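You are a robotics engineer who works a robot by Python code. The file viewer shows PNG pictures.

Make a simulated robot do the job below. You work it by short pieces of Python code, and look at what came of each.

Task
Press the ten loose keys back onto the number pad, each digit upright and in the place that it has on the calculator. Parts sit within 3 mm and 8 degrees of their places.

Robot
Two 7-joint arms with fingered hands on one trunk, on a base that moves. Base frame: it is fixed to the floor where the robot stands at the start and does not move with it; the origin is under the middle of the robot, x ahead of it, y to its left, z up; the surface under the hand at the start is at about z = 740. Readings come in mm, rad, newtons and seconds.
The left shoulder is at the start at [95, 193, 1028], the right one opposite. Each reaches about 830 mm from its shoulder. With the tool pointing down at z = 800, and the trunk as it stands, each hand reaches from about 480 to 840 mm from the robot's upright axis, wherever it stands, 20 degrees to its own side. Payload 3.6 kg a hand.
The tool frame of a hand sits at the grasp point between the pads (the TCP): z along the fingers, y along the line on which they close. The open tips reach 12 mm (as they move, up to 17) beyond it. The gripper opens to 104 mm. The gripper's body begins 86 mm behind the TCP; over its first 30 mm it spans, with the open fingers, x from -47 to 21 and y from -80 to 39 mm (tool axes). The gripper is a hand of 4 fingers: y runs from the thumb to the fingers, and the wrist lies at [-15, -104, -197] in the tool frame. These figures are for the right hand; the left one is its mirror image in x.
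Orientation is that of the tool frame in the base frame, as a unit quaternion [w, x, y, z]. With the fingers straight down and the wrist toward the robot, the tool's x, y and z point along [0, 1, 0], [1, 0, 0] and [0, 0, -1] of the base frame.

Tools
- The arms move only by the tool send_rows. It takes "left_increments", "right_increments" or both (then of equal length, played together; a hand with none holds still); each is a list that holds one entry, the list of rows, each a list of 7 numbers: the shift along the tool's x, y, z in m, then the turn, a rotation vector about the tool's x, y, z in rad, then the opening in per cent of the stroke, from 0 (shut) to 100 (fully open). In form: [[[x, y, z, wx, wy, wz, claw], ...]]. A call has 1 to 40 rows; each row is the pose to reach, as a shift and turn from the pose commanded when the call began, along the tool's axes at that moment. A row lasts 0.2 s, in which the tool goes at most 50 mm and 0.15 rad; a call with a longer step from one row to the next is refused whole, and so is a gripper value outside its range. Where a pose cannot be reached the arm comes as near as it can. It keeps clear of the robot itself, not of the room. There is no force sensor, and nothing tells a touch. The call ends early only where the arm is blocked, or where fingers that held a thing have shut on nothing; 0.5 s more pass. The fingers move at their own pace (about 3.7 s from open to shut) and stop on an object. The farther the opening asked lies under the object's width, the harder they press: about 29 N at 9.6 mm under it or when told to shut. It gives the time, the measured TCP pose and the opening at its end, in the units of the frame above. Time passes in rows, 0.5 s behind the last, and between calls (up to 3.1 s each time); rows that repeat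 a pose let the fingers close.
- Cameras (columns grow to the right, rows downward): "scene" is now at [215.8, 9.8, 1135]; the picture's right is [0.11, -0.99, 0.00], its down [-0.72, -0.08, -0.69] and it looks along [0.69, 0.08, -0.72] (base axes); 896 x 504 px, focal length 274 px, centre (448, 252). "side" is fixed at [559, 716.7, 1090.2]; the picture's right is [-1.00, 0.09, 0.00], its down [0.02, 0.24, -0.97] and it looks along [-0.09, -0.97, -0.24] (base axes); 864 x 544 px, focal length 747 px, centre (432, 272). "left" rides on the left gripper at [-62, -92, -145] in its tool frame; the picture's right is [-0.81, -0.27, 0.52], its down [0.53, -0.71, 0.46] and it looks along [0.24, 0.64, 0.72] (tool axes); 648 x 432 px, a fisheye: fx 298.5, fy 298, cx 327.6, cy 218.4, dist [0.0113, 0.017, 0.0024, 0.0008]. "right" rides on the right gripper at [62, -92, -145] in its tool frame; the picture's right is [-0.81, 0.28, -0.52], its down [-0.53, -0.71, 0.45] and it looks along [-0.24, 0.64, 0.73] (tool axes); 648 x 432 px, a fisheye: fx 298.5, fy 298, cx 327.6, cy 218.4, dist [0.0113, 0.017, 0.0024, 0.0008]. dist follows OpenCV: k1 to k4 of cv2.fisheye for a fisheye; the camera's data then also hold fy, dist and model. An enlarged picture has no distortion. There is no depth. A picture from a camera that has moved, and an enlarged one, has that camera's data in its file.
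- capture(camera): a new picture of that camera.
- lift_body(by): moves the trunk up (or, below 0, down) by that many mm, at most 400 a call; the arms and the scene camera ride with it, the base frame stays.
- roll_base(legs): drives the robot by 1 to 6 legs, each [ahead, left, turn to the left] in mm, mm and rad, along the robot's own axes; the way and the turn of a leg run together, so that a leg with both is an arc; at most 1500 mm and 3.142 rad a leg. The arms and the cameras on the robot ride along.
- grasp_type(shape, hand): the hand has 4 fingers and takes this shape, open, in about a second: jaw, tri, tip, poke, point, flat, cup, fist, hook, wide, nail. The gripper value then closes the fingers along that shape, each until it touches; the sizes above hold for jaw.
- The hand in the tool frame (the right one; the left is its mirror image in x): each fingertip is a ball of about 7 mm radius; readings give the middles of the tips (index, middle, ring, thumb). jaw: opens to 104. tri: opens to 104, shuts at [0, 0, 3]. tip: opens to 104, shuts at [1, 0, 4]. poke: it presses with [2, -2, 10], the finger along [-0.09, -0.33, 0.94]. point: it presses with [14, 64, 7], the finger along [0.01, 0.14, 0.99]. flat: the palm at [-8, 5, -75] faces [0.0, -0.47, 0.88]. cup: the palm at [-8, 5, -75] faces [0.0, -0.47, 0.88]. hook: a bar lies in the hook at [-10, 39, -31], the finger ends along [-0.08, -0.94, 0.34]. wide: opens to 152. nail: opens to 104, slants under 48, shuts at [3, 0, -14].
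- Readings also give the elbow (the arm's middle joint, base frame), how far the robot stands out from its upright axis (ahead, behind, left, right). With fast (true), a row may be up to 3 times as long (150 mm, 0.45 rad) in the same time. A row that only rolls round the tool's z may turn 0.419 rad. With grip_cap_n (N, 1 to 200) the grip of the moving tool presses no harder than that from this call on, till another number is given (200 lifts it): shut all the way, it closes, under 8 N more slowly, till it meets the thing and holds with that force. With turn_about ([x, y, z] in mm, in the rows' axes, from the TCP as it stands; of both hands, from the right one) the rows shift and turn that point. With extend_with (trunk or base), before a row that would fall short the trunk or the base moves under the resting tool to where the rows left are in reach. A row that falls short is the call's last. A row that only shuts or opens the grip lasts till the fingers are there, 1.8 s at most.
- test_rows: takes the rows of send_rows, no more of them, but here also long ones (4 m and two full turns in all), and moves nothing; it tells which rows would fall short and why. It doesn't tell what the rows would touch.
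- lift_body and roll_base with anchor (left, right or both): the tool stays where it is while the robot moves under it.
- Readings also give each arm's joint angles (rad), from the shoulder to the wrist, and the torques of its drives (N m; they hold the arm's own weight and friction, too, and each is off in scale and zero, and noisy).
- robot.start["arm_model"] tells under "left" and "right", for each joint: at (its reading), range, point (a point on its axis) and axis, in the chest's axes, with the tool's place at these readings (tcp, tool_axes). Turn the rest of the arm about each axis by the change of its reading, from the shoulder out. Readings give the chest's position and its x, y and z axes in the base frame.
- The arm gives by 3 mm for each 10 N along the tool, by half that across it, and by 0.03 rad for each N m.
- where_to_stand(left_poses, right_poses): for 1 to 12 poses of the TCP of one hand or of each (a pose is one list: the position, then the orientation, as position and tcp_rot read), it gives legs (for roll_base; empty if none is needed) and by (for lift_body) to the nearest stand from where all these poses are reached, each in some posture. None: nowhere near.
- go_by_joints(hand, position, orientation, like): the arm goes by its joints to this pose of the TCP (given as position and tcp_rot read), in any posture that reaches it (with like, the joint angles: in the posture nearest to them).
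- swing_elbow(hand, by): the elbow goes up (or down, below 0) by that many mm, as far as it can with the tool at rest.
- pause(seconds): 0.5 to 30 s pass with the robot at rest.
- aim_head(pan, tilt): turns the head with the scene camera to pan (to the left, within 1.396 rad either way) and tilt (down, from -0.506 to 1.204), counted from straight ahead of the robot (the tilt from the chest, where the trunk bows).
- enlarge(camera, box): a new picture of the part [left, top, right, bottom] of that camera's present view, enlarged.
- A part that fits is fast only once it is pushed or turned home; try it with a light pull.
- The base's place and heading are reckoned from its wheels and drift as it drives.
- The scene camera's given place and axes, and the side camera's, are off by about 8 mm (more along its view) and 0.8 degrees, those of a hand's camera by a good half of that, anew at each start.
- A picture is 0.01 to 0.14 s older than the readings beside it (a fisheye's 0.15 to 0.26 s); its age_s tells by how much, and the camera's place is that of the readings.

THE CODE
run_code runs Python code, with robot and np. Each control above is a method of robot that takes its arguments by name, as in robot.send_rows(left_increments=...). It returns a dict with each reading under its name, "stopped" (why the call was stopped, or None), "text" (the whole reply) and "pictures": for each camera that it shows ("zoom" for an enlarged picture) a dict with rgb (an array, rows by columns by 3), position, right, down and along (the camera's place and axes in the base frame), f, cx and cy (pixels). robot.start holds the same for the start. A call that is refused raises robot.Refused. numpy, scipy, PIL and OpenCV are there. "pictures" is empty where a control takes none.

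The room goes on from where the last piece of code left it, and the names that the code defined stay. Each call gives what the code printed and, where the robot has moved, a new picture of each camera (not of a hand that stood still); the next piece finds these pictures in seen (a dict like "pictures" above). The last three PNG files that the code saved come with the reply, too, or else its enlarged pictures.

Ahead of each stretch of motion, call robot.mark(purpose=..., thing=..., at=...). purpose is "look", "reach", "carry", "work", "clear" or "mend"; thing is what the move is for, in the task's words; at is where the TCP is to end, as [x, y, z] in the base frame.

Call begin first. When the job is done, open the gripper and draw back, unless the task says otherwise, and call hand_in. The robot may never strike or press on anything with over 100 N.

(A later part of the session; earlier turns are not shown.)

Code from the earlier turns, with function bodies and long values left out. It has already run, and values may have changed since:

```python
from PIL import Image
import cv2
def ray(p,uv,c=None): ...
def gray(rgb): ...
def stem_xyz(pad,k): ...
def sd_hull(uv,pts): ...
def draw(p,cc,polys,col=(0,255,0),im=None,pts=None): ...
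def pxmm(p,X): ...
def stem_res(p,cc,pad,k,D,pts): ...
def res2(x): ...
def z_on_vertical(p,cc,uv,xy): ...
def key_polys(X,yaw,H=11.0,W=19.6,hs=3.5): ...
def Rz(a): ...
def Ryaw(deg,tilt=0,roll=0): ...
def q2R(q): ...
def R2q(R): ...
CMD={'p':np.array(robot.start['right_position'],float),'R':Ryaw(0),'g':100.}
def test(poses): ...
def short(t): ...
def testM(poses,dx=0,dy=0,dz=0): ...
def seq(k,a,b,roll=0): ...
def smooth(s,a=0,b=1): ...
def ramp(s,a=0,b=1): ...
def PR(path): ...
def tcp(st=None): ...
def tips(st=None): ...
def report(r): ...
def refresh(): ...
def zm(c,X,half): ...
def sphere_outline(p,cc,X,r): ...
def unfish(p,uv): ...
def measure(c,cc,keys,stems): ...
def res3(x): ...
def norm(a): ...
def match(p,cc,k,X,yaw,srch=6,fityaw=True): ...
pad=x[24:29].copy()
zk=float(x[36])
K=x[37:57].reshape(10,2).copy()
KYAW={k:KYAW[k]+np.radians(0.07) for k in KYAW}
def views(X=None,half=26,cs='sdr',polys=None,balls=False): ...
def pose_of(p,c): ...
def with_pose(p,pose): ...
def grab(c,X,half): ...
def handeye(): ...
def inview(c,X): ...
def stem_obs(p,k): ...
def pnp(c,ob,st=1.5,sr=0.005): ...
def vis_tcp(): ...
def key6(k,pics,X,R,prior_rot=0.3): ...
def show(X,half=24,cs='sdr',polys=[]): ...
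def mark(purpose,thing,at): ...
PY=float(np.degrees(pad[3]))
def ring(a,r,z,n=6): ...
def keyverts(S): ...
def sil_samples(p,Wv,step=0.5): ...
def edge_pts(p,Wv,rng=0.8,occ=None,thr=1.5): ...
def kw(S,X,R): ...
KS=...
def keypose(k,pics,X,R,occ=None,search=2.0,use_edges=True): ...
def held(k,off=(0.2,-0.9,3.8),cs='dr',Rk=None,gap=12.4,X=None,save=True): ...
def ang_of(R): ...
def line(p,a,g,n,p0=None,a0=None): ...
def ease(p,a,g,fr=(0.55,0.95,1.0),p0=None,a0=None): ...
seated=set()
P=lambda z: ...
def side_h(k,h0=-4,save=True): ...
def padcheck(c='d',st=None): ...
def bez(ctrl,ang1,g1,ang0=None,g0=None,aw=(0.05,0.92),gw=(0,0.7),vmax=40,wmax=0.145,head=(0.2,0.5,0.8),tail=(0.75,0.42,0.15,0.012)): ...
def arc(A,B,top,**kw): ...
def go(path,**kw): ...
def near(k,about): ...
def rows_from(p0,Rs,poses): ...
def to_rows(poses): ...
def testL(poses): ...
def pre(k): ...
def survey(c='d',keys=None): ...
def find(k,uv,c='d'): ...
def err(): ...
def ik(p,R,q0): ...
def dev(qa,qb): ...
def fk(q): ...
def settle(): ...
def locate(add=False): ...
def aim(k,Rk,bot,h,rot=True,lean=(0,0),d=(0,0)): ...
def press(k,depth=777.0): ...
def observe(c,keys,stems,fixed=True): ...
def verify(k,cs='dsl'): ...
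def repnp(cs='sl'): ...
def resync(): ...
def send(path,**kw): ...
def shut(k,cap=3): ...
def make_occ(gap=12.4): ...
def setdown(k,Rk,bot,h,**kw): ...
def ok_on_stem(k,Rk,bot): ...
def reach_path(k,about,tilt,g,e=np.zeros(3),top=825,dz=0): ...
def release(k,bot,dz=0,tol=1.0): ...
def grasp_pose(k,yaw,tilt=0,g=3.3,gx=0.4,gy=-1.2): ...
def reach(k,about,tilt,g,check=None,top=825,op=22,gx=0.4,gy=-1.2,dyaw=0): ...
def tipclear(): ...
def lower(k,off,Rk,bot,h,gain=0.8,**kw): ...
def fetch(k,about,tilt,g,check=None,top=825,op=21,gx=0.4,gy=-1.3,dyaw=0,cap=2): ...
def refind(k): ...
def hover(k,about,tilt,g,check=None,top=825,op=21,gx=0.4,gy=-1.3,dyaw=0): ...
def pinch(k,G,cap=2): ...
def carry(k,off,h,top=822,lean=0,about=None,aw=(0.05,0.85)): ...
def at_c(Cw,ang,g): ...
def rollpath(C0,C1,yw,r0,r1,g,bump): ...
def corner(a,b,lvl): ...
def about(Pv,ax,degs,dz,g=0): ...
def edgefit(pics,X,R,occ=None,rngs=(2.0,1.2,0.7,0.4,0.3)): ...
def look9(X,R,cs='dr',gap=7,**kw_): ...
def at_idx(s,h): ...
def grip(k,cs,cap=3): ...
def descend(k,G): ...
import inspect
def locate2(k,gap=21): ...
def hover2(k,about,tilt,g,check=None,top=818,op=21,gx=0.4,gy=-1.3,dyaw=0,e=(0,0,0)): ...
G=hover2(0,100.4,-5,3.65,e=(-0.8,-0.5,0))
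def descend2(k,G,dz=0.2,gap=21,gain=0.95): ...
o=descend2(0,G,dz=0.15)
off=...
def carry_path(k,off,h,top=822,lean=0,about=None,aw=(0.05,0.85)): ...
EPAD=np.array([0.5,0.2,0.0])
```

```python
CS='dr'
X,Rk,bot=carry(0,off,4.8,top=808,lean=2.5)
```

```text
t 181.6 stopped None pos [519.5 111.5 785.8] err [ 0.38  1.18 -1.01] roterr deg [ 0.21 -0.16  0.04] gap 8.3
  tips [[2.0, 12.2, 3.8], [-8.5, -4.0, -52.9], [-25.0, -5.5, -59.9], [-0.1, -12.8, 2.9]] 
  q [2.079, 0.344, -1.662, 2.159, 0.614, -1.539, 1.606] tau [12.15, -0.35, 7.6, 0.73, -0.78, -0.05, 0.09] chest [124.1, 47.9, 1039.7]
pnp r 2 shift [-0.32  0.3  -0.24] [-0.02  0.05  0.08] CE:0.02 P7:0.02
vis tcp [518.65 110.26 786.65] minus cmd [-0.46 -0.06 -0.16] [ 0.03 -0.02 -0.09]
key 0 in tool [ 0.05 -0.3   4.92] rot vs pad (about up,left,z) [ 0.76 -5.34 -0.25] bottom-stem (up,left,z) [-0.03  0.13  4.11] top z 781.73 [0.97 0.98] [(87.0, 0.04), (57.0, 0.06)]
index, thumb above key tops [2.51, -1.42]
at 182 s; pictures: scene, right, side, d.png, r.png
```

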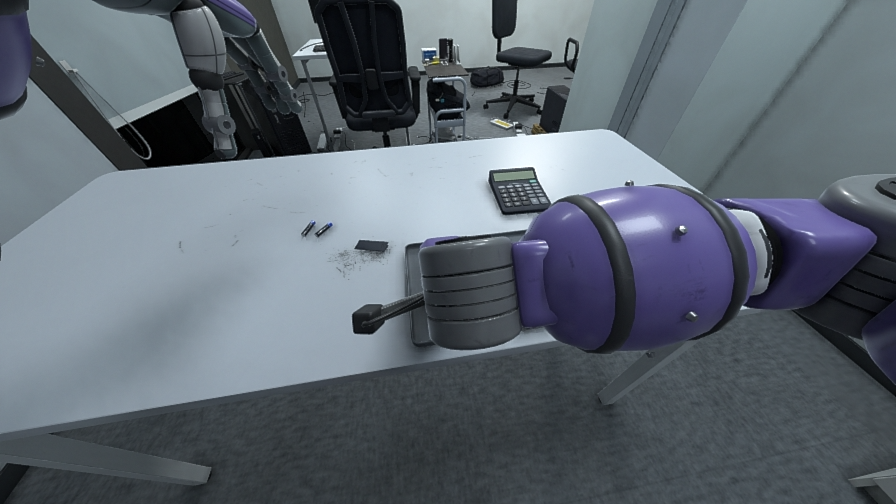

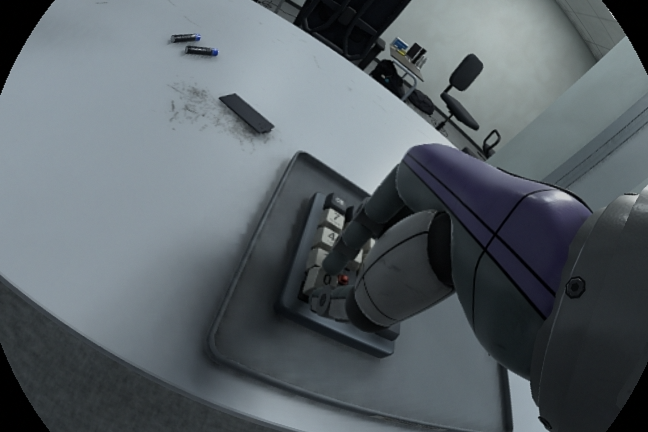

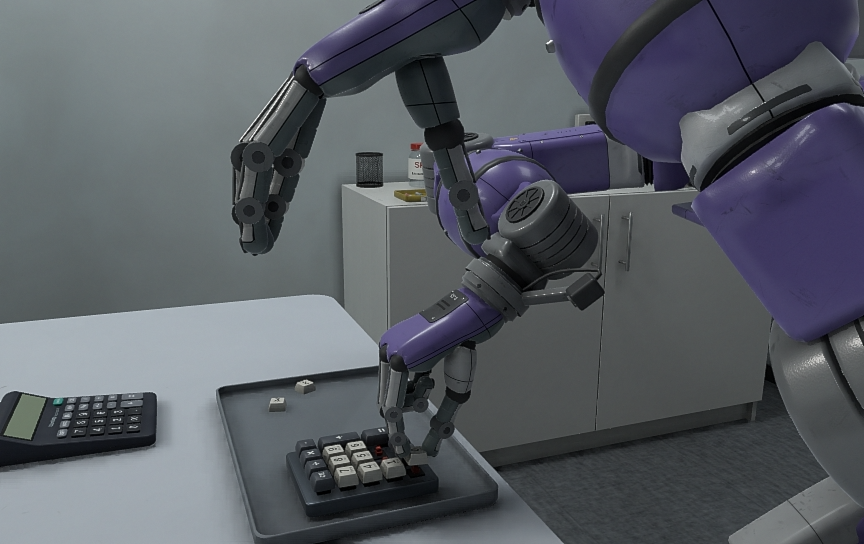

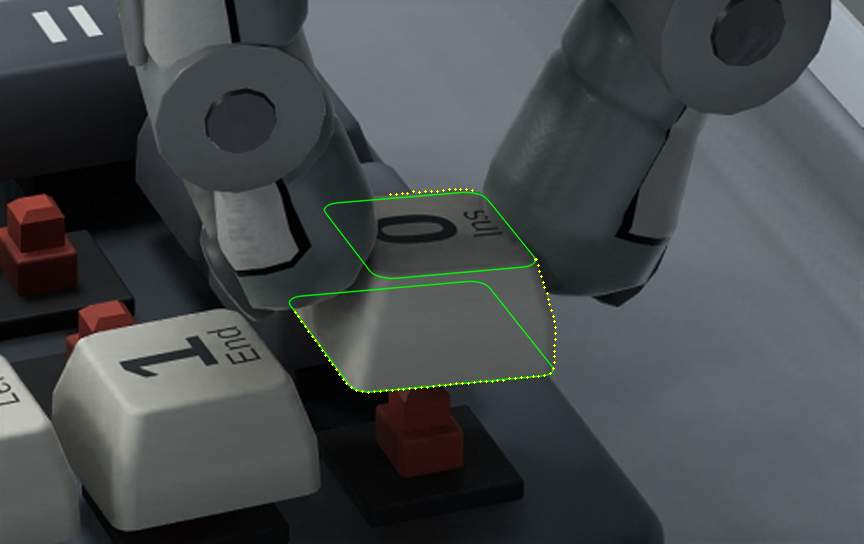

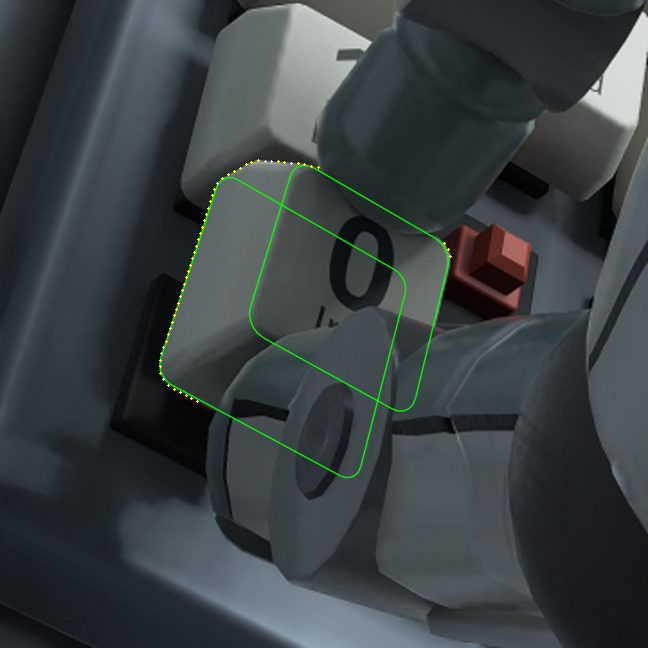

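```python
p,R=vis_tcp();off=R.T@(X-p)
repnp('l')
Xl,Rl,bl=held(0,off,Rk=Rk,cs='dl')
pz=grab('r',stem_xyz(pad,2)-[0,0,3],14)
s=stem_xyz(pad,2);Rp=Rz(pad[3])
sq=lambda w,z:np.array([s+Rp@[a*w/2,b*w/2,z] for a,b in ((1,1),(1,-1),(-1,-1),(-1,1))])
Image.fromarray(draw(pz,None,[sq(2.4,0),sq(4.0,-1)])).save('r.png')
```

```text
pnp l 5 shift [ 0.28  0.47 -0.01] [ 0.03 -0.03 -0.06] K2:0.02 K3:0.04 CE:0.02 div:0.02 mul:0.06
key 0 in tool [ 0.02 -0.34  4.94] rot vs pad (about up,left,z) [ 0.86 -5.52 -0.06] bottom-stem (up,left,z) [-0.04  0.12  4.09] top z 781.71 [0.97 0.98] [(86.0, 0.04), (106.0, 0.1)]
at 182 s; pictures: d.png, l.png, r.png
```

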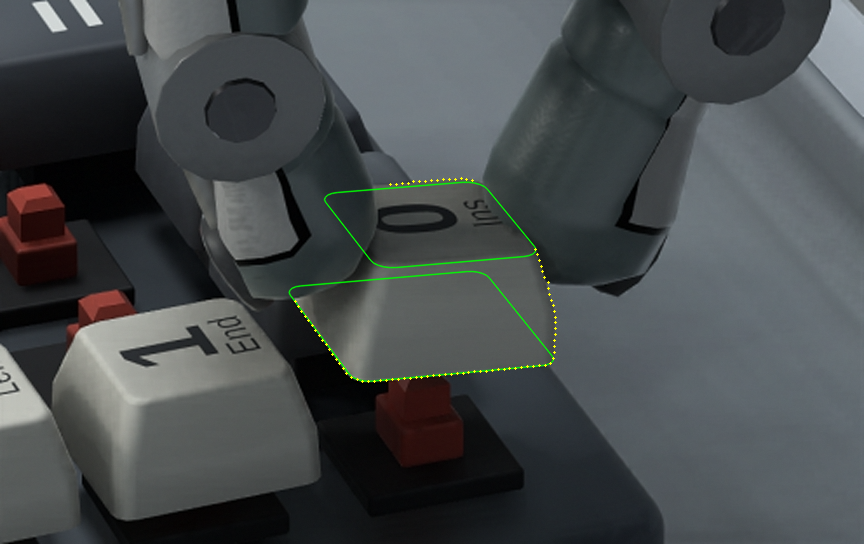

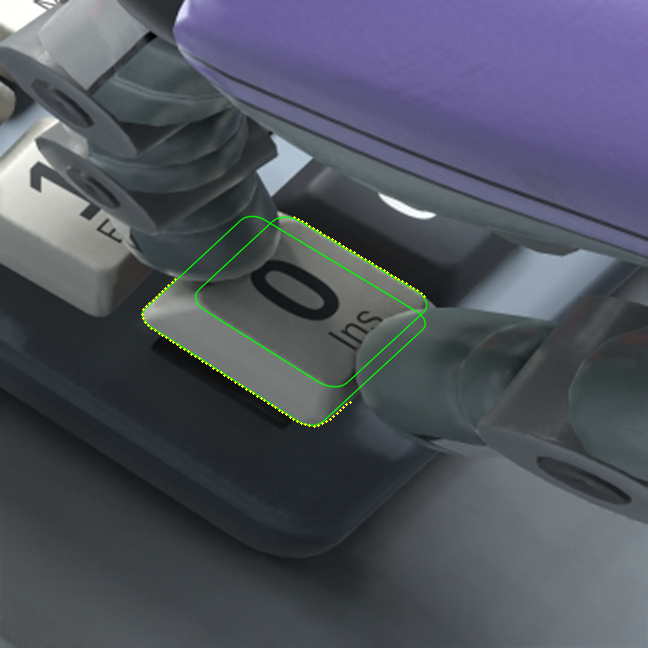

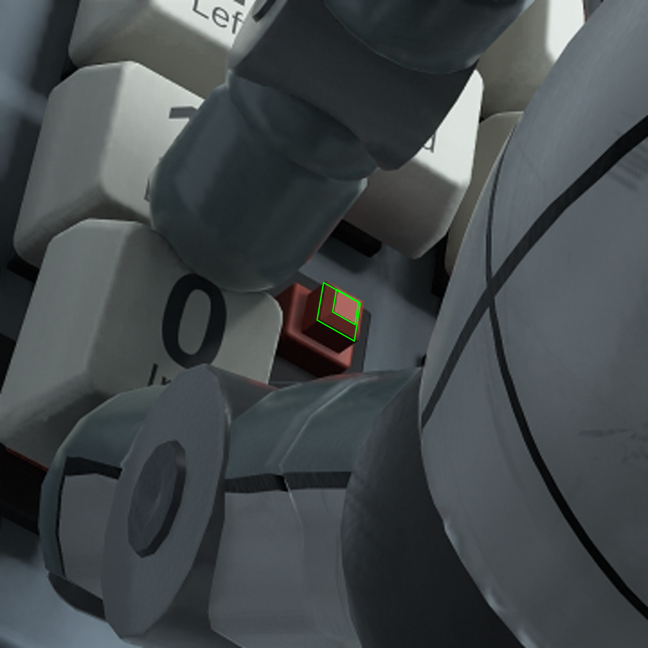

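```python
CS='dl'
X,Rk,bot=lower(0,off,Rk,bot,2.0,rot=False)
d=(stem_xyz(pad,0)-bot)[:2]
if np.linalg.norm(d)<0.7 and bot[2]-pad[2]<3:
    X,Rk,bot=release(0,bot,tol=0.8)
    if ok_on_stem(0,Rk,bot):
        press(0); print('pressed')
    else: print('NOT on stem')
```

```text
correction [ 0.05 -0.09 -2.11] [-0.  0.  0.]
t 182.7 stopped None pos [519.  109.9 783.1] err [-0.17 -0.33 -1.6 ] roterr deg [ 0.21 -0.16  0.04] gap 8.3
  tips [[2.0, 12.2, 3.8], [-8.5, -4.0, -52.9], [-25.0, -5.5, -59.9], [-0.1, -12.8, 2.9]] 
  q [2.072, 0.344, -1.667, 2.157, 0.606, -1.536, 1.606] tau [12.53, -1.04, 7.98, 1.09, -0.75, -0.13, 0.17] chest [124.1, 47.9, 1039.7]
Traceback (most recent call last):
  File "code45", line 6, in locate
    ob=observe('r',sorted(loose),sorted(empty));pnp('r',ob)
  File "code51", line 14, in observe
    p=grab(c,X-[0,0,3],20);o=stem_obs(p,k)
                             ~~~~~~~~^^^^^
  File "code20", line 25, in stem_obs
    hs=[ConvexHull(proj(p,h)).equations for h in stem_hulls(X,pad[3],D)];s=pxmm(p,X)
                                                 ~~~~~~~~~~^^^^^^^^^^^^
  File "code9", line 7, in stem_hulls
    return [np.vstack([sq(X,yaw,wt,0),sq(X,yaw,wp,-hc),sq(X,yaw,wp,-hp)]),np.vstack([sq(X,yaw,wb,-hp,wb2),sq(X,yaw,wb,-hb,wb2)])]
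                       ~~^^^^^^^^^^^^
TypeError: <lambda>() takes 2 positional arguments but 4 were given
at 183 s; pictures: scene, side, 2474_zoom.png, 2475_zoom.png, 2476_zoom.png
```

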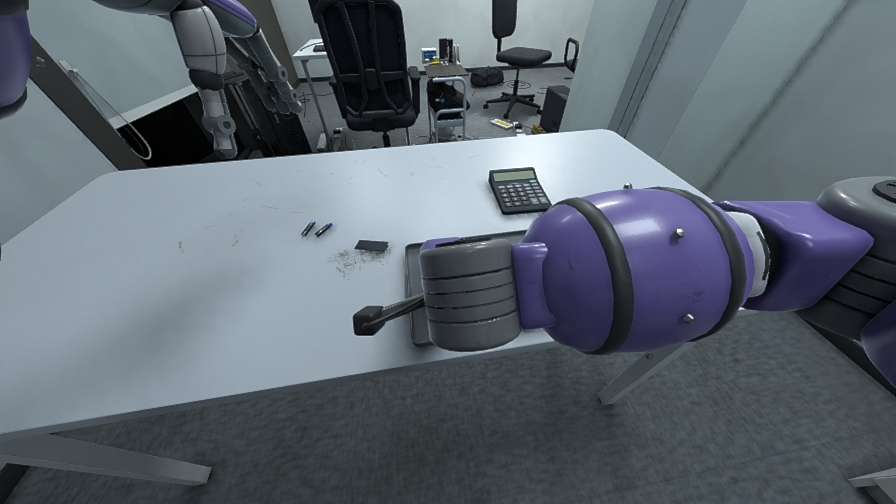

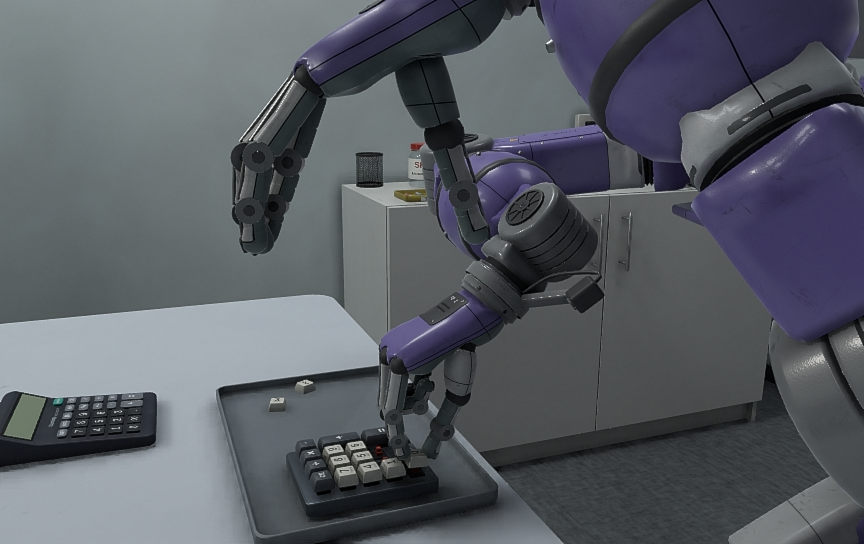

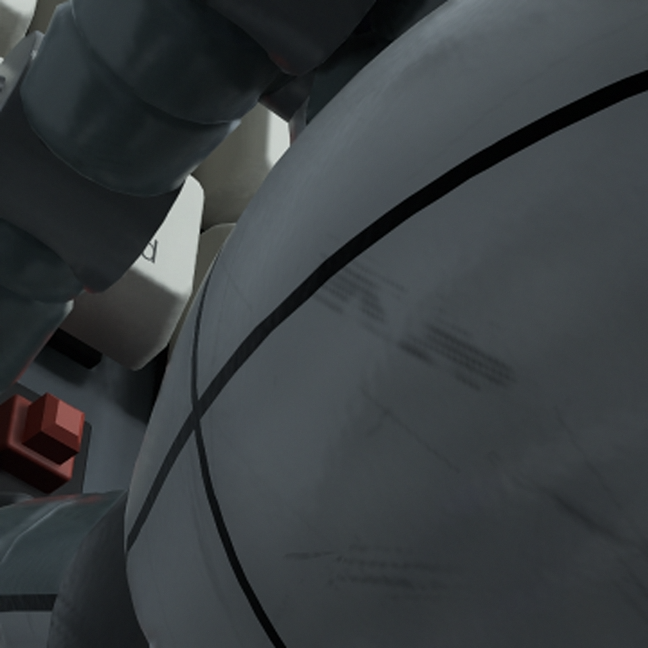

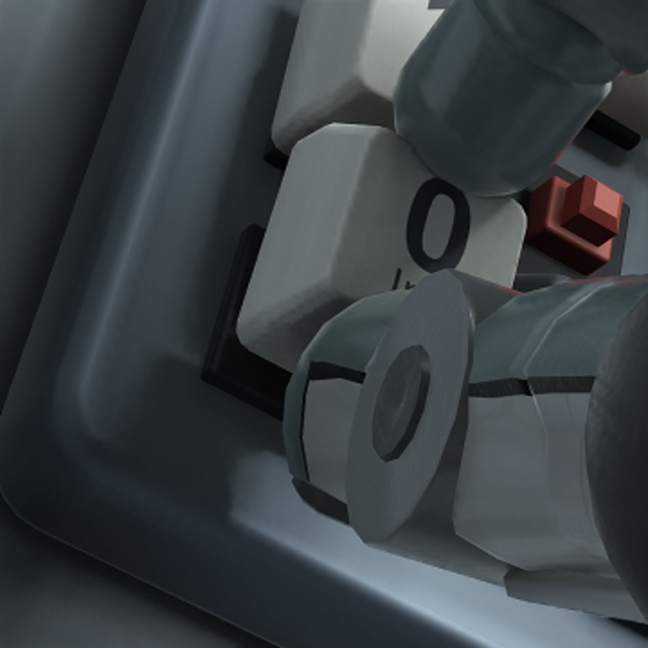

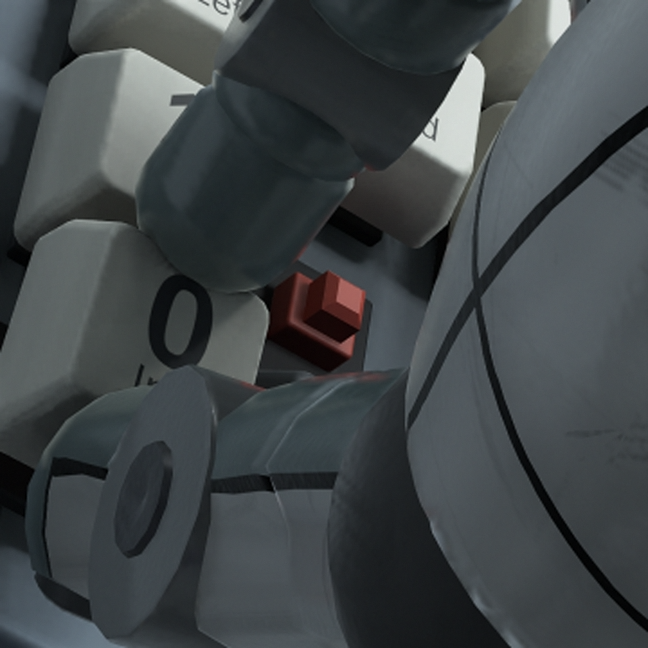

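```python
import linecache,ast
src=''.join(linecache.getlines('code9'));tr=ast.parse(src);okk=False
for nd in tr.body:
    if (isinstance(nd,ast.FunctionDef) and nd.name=='sq') or (isinstance(nd,ast.Assign) and getattr(nd.targets[0],'id','')=='sq'):
        t_=ast.get_source_segment(src,nd);print(t_);exec(t_);okk=True
assert okk
locate();repnp('l');X,Rk,bot=held(0,off,Rk=Rk,cs='drl');print(tipclear())
d=(stem_xyz(pad,0)-bot)[:2]
if np.linalg.norm(d)<0.7 and bot[2]-pad[2]<3:
    X,Rk,bot=release(0,bot,tol=0.8)
    if ok_on_stem(0,Rk,bot):
        press(0); print('pressed')
    else: print('NOT on stem')
```

```text
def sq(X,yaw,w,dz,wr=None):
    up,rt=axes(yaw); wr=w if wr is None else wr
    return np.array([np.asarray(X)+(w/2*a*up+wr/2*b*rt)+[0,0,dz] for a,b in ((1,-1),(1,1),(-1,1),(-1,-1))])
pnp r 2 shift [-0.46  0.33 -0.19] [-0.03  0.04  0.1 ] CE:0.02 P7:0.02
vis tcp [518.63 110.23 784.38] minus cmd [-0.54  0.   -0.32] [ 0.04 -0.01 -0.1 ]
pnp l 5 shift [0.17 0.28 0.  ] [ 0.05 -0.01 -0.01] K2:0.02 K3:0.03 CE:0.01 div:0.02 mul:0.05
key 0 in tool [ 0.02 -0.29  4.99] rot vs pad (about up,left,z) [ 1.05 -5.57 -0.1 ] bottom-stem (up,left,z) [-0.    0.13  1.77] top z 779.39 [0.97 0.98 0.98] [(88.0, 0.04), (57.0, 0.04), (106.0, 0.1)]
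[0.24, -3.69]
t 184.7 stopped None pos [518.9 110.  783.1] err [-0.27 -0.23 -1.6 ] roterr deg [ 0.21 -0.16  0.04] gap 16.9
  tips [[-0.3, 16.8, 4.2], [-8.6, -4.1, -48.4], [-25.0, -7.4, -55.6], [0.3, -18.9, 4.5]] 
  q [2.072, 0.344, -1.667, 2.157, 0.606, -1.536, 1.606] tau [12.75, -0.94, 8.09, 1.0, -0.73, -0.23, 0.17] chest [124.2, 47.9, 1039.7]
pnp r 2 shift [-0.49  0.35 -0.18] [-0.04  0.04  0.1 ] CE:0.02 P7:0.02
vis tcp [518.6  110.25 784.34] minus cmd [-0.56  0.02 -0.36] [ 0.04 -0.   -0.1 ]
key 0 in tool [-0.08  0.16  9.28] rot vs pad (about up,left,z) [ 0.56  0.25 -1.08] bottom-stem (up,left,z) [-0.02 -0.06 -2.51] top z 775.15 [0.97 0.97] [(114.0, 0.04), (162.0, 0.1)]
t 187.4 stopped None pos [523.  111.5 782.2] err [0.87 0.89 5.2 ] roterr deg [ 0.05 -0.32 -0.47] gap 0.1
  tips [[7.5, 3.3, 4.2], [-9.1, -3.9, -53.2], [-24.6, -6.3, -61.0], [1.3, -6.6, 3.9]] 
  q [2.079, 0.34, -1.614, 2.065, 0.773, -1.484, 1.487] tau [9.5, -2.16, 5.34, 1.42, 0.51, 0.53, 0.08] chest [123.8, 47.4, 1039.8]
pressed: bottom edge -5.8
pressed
at 187 s; pictures: scene, right, side, r.png, l.png, d.png
```

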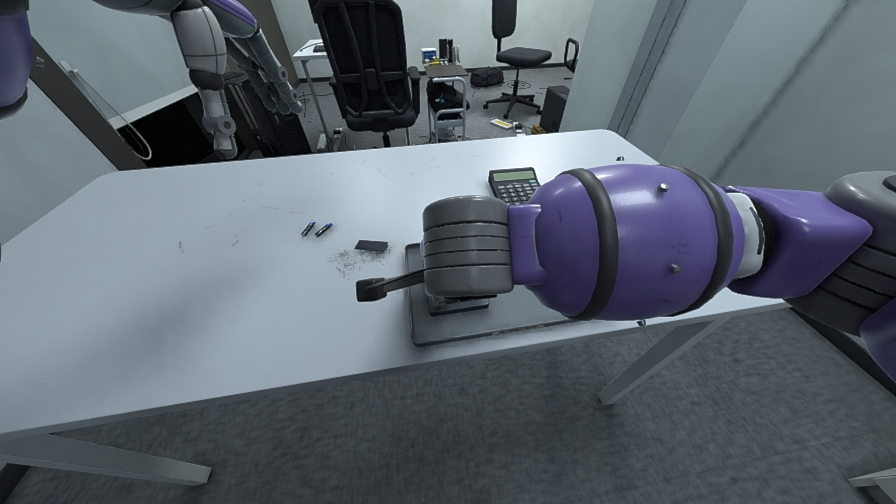

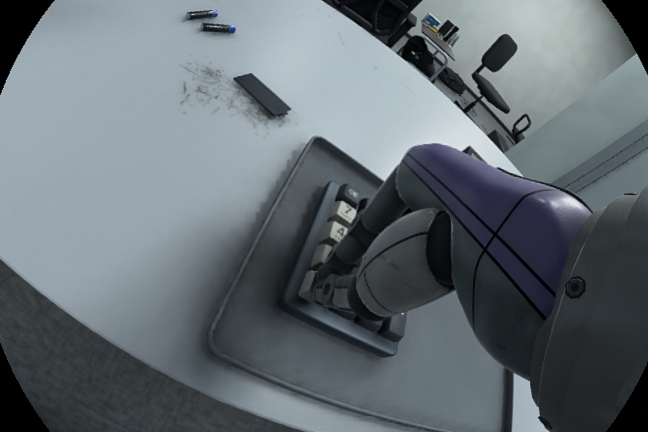

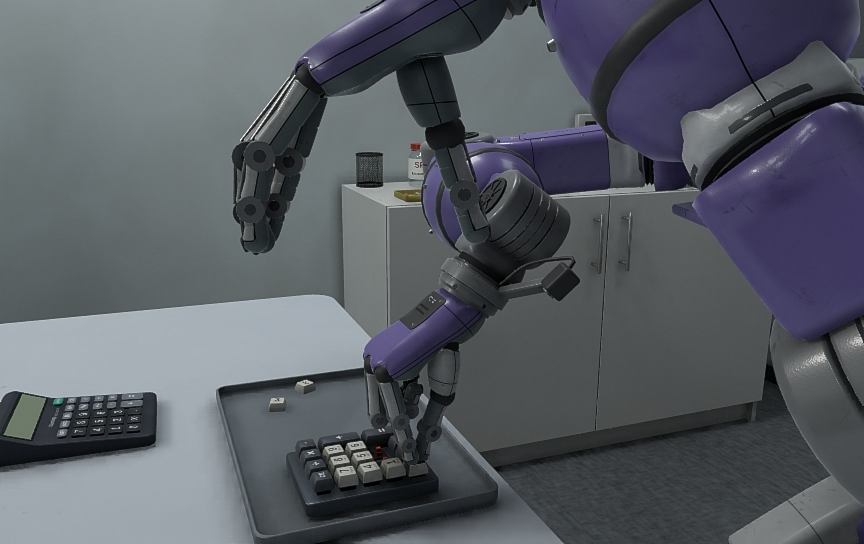

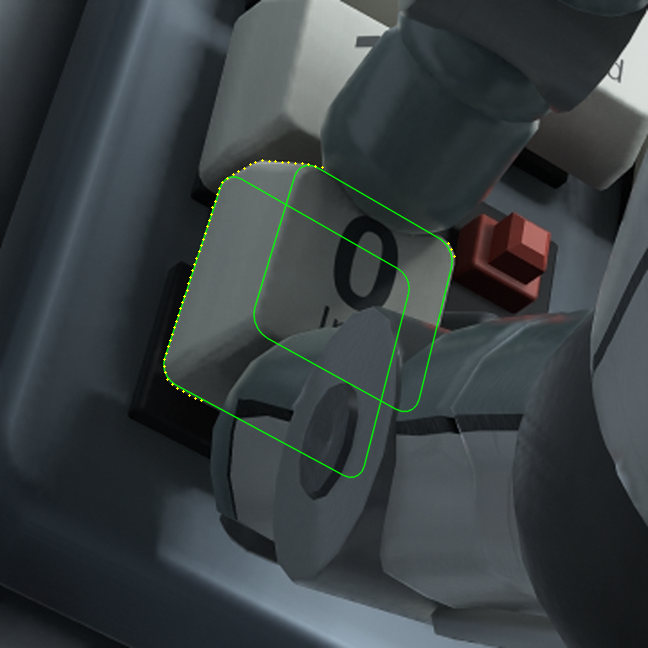

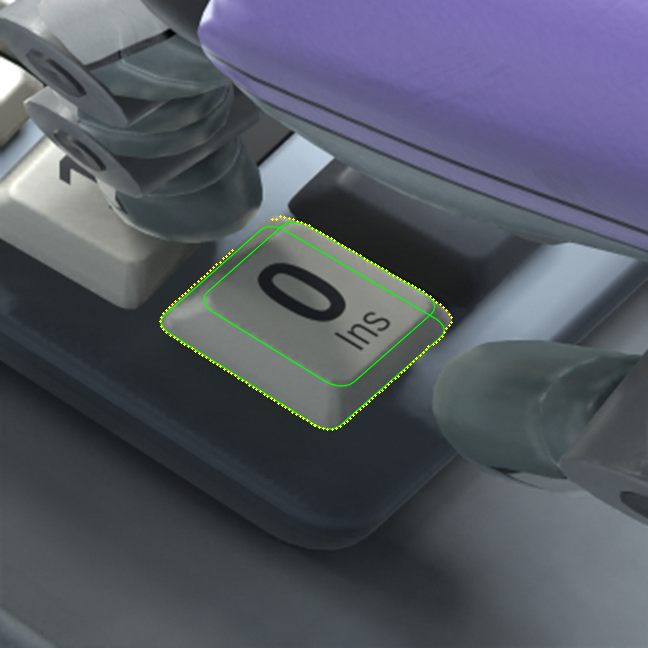

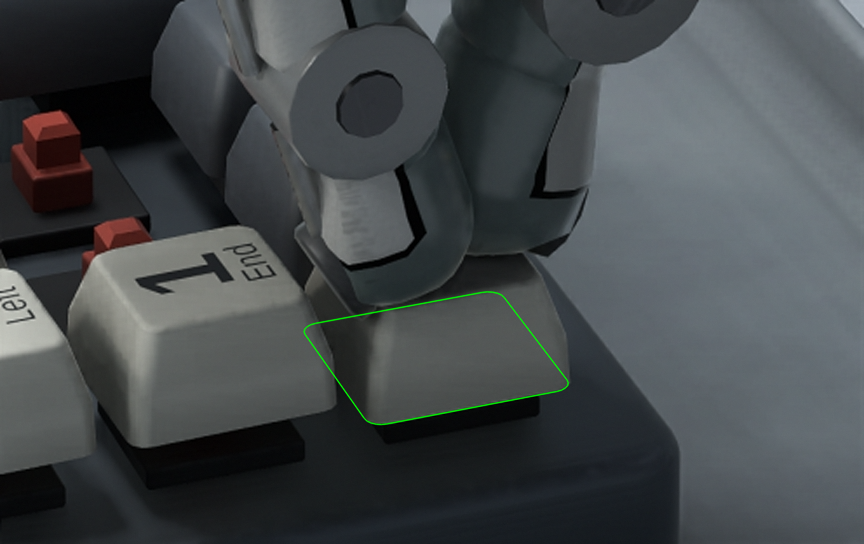

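```python
seated.add(0)
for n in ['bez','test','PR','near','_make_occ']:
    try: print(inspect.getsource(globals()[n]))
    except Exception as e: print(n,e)
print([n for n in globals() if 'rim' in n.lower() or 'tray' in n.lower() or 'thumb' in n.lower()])
yw=near(2,41.8)-4;G=grasp_pose(2,yw,1.5,3.4);print(yw,G)
B=stem_xyz(pad,2)+[0,0,17]
pth=[(CMD['p']+[0,0,30],CMD['ang'],0),(G+[0,0,50],[yw,1.5,0],20),(G,[yw,1.5,0],20),(G+[0,0,45],[yw-5,1.5,0],0),((G+B)/2+[0,0,35],[-18,3,0],0),(B+[0,0,20],[-76,5.5,0],0),(B,[-76,5.5,0],0),(B-[0,0,8],[-73.7,0,0],0)]
print(test(PR(pth)))
for c in 'dl': Image.fromarray(grab(c,np.r_[K[2],zk],40)['rgb']).save(c+'.png')
```

```text
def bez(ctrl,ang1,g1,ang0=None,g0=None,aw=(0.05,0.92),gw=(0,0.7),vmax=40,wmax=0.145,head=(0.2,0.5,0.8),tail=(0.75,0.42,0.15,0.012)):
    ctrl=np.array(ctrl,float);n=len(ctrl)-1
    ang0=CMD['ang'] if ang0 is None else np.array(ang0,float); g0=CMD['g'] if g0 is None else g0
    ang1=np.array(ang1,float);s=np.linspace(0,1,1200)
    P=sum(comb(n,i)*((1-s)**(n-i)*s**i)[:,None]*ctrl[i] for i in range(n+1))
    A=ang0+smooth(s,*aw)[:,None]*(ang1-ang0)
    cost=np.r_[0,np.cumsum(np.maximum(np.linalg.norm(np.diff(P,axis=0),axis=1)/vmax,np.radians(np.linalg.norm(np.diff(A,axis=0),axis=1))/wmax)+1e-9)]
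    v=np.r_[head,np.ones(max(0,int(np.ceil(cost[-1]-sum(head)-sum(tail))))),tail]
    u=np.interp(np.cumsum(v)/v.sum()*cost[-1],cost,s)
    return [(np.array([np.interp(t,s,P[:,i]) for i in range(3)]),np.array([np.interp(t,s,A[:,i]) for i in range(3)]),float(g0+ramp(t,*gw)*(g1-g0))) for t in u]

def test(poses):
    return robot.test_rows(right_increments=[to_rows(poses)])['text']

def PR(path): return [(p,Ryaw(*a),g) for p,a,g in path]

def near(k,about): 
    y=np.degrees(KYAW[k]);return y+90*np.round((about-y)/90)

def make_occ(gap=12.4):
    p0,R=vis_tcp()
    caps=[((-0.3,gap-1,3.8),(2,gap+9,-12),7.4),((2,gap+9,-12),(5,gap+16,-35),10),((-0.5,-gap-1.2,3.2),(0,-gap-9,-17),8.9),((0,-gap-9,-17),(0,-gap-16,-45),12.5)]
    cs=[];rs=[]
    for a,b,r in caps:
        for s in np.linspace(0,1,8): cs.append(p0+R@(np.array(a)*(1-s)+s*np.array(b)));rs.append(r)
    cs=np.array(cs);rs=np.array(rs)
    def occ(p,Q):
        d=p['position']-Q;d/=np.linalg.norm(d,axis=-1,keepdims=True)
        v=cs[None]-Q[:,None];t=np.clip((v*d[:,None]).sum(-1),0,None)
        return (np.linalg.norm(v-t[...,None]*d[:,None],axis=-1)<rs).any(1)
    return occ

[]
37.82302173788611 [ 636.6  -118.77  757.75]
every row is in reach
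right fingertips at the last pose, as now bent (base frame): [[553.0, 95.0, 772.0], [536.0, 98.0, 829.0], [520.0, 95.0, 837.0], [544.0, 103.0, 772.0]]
at 187 s; pictures: scene, side, d.png, l.png
```

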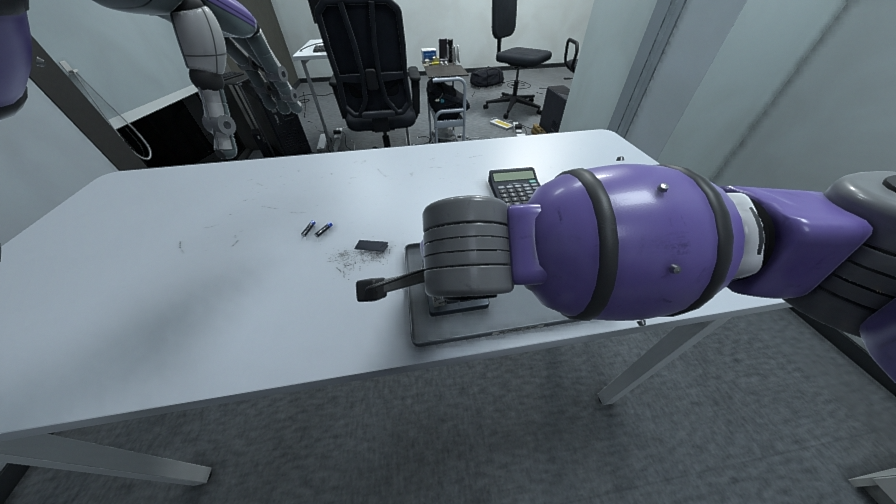

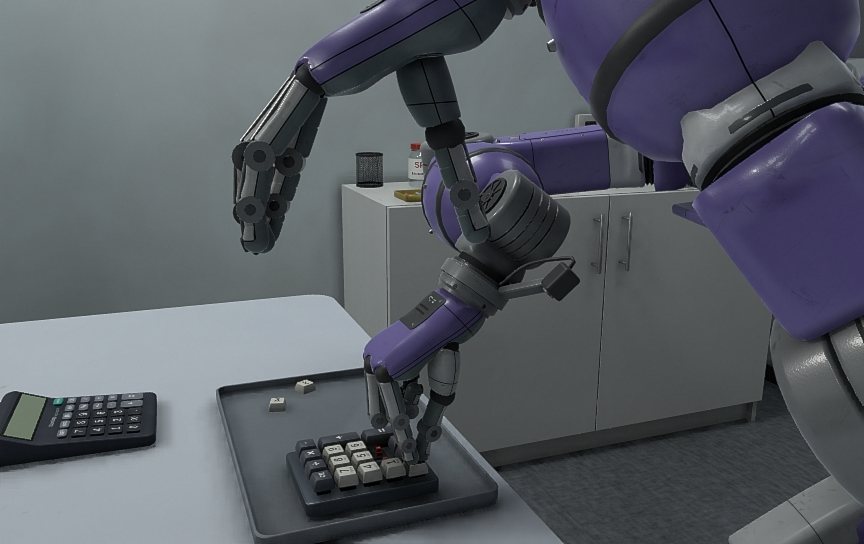

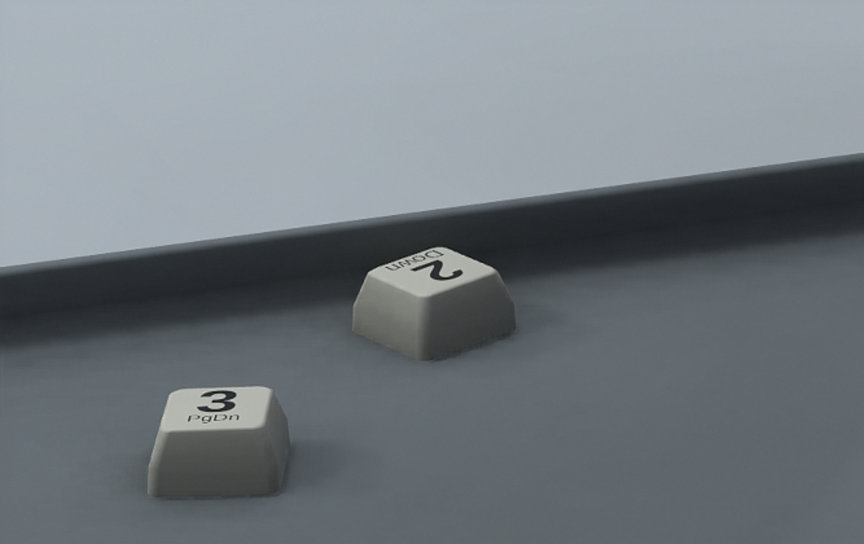

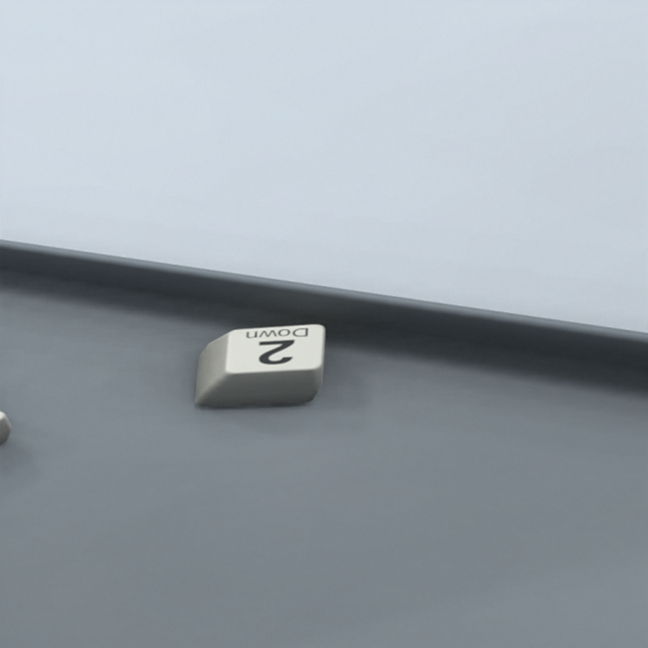

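```python
G=hover2(2,41.8,1.5,3.4,op=20,gx=-0.1,dyaw=-3,top=822)
locate2(2,20);repnp();verify(0,'dsl');print(refind(2))
# rim line
pd_=grab('d',np.r_[K[2],zk],40);g_=gray(pd_['rgb']).astype(float);RP=[]
for u in (20,60,100,760,800,840):
    v=np.argmin(np.diff(cv2.GaussianBlur(g_,(0,0),1.5)[100:330,u]))+100.5;t_,d_=ray(pd_,np.array([u,v]));RP.append(t_+d_*(755-t_[2])/d_[2])
print(np.array(RP))
for c in 'sd': Image.fromarray(grab(c,np.r_[K[2],zk+5],32)['rgb']).save(c+'.png')
```

```text
t 190.2 stopped None pos [ 635.6 -119.1  771.3] err [-0.75 -0.8  -1.45] roterr deg [ 0.31 -0.1  -0.01] gap 17.5
  tips [[-0.2, 16.7, 4.1], [-8.5, -3.7, -46.6], [-25.2, -7.3, -55.6], [0.1, -18.2, 3.4]] 
  q [2.066, 0.939, -1.552, 1.737, 1.377, -0.873, 0.164] tau [13.51, 0.9, 8.89, 1.16, -0.07, 0.49, 0.15] chest [123.9, 46.4, 1037.7]
own key [np.float64(0.95)] [(93, np.float64(0.02))] [0.13 0.77 1.44]
pnp r 15 shift [-0.92  1.3  -0.4 ] [0.06 0.2  0.22] K3:0.01 CE:0.06 div:0.04 mul:0.05 eq:0.04 00:0.16 P4:0.07 P1:0.03 P5:0.10 P7:0.03 P8:0.03 P9:0.04 P6:0.09 S2:0.15 K2:0.04
vis tcp [ 635.53 -119.16  772.31] minus cmd [-0.83 -0.86 -0.44] [ 0.14 -0.16 -0.22] key in tool [ 0.05  0.2  17.93]
pnp s 8 shift [0.13 0.42 0.78] [ 0. -0.  0.] K2:0.02 K3:0.03 CE:0.02 div:0.02 eq:0.04 00:0.04 S2:0.03 S3:0.10
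pnp l 9 shift [-0.02 -0.35 -0.59] [-0.03 -0.05  0.03] K2:0.01 K3:0.02 CE:0.03 div:0.02 mul:0.07 eq:0.09 00:0.04 S2:0.06 S3:0.08
key 0 off seat (up,left,z) [-0.09 -0.06 -0.04] yaw -0.7 ray miss [0.07 0.05 0.09] [0.99 1.   1.  ]
refind 2 d [0.04 0.01] -0.0 0.944
True
[[ 697.39 -123.99  755.  ]
 [ 691.63 -125.54  755.  ]
 [ 685.91 -127.5   755.  ]
 [ 586.68 -156.14  755.  ]
 [ 580.41 -158.27  755.  ]
 [ 574.1  -159.97  755.  ]]
at 191 s; pictures: scene, right, side, r.png, s.png, d.png
```

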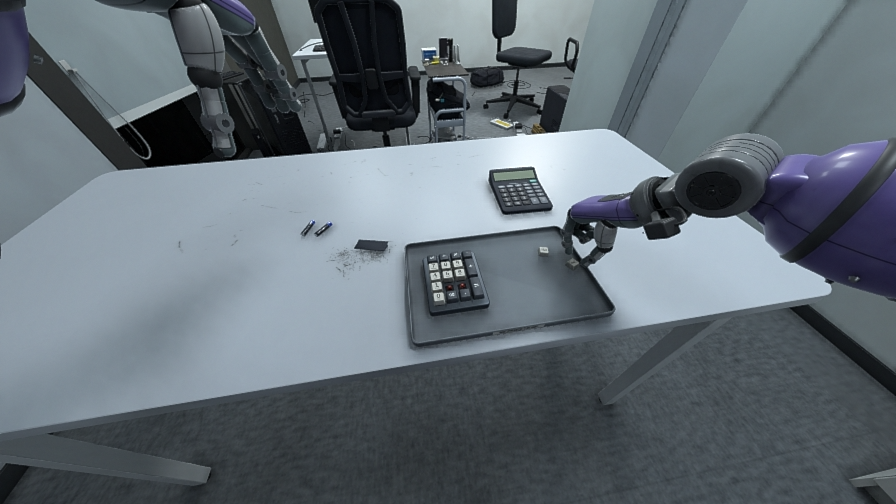

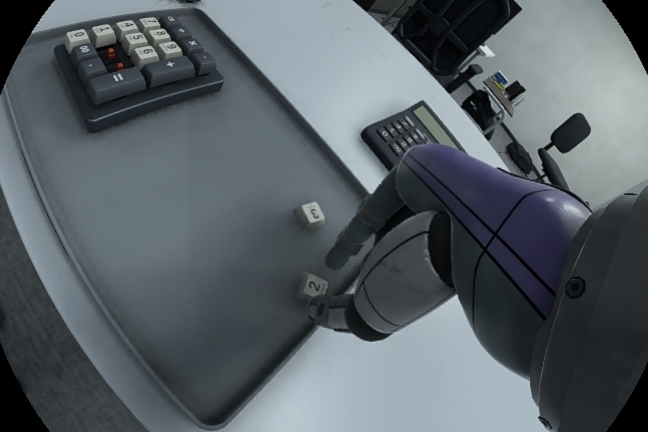

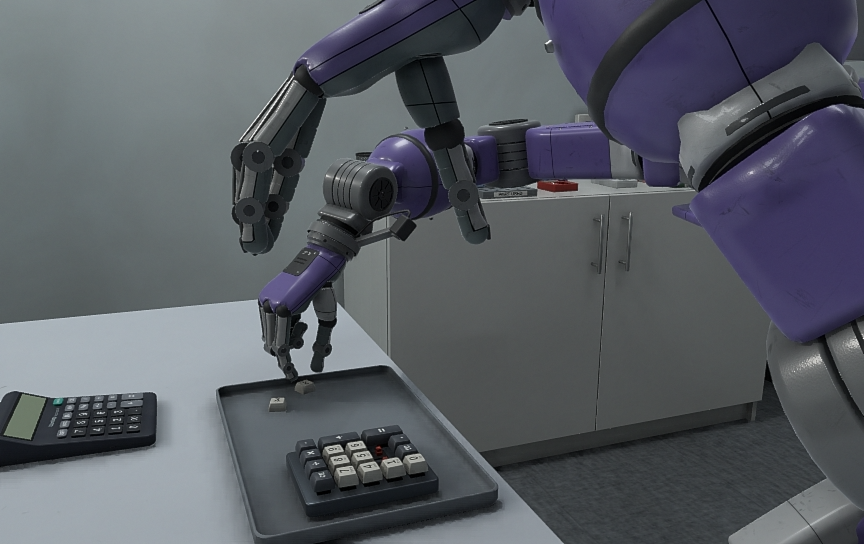

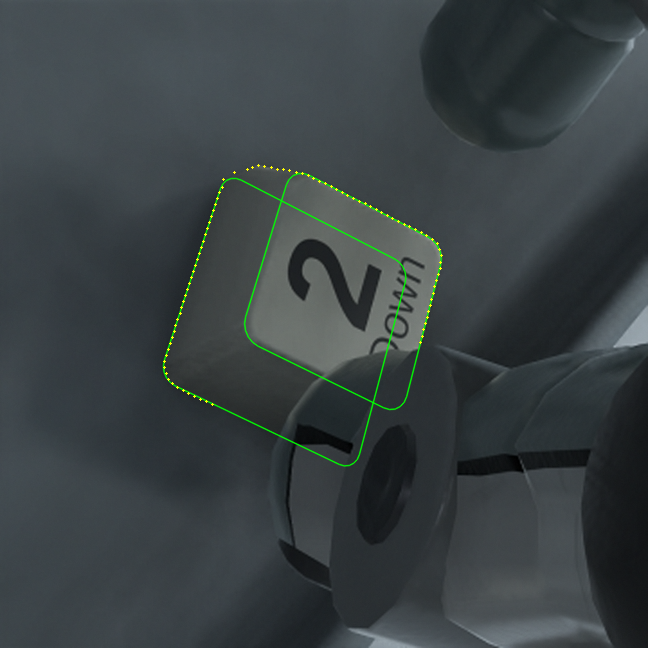

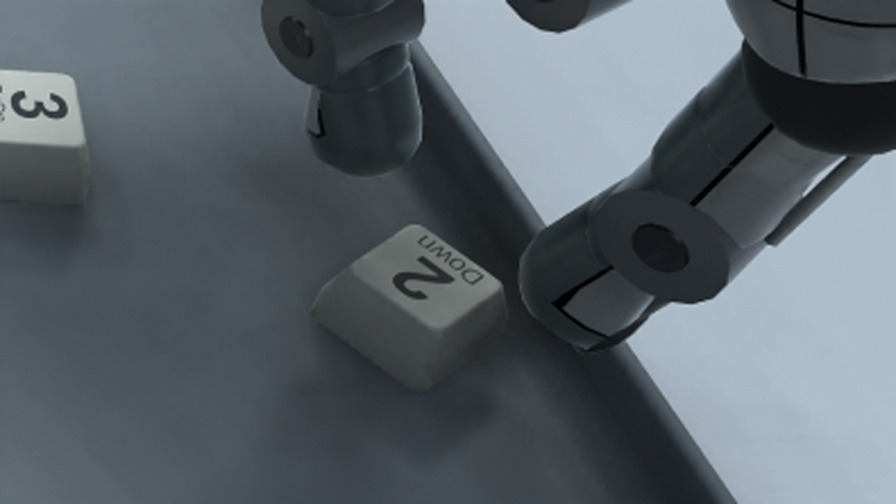

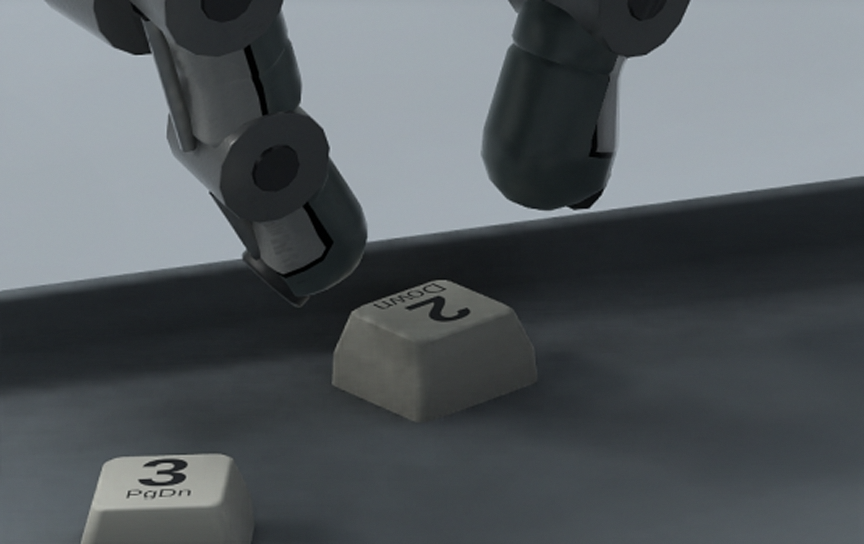

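```python
o=descend2(2,G,dz=0.1,gap=20,gain=1.0)
repnp('s')
for c in 'sd': Image.fromarray(grab(c,np.r_[K[2],zk],32)['rgb']).save(c+'.png')
```

```text
t 191.7 stopped None pos [ 637.1 -117.5  756.9] err [-0.08 -0.06 -0.75] roterr deg [ 0.15 -0.16 -0.16] gap 17.6
  tips [[-0.2, 16.7, 3.8], [-8.5, -3.7, -46.6], [-25.2, -7.3, -55.6], [0.1, -18.2, 3.4]] 
  q [2.037, 0.929, -1.559, 1.724, 1.353, -0.845, 0.168] tau [12.57, -0.25, 8.43, 0.91, -0.03, 0.37, 0.17] chest [123.8, 46.4, 1037.8]
pnp r 13 shift [-1.1   1.04 -0.14] [0.11 0.24 0.22] K2:0.02 K3:0.01 div:0.05 mul:0.10 eq:0.02 00:0.16 P1:0.03 P5:0.06 P8:0.06 P9:0.07 P6:0.09 P0:0.07 S2:0.12
vis tcp [ 636.59 -117.85  757.14] minus cmd [-0.6  -0.41 -0.51] [ 0.16 -0.21 -0.21] key in tool [-0.31 -1.79  2.79]
pnp s 8 shift [-0.03  0.16  0.01] [0.02 0.   0.  ] K2:0.01 K3:0.02 CE:0.02 div:0.02 eq:0.05 00:0.04 S2:0.03 S3:0.10
at 192 s; pictures: scene, right, side, s.png, d.png
```

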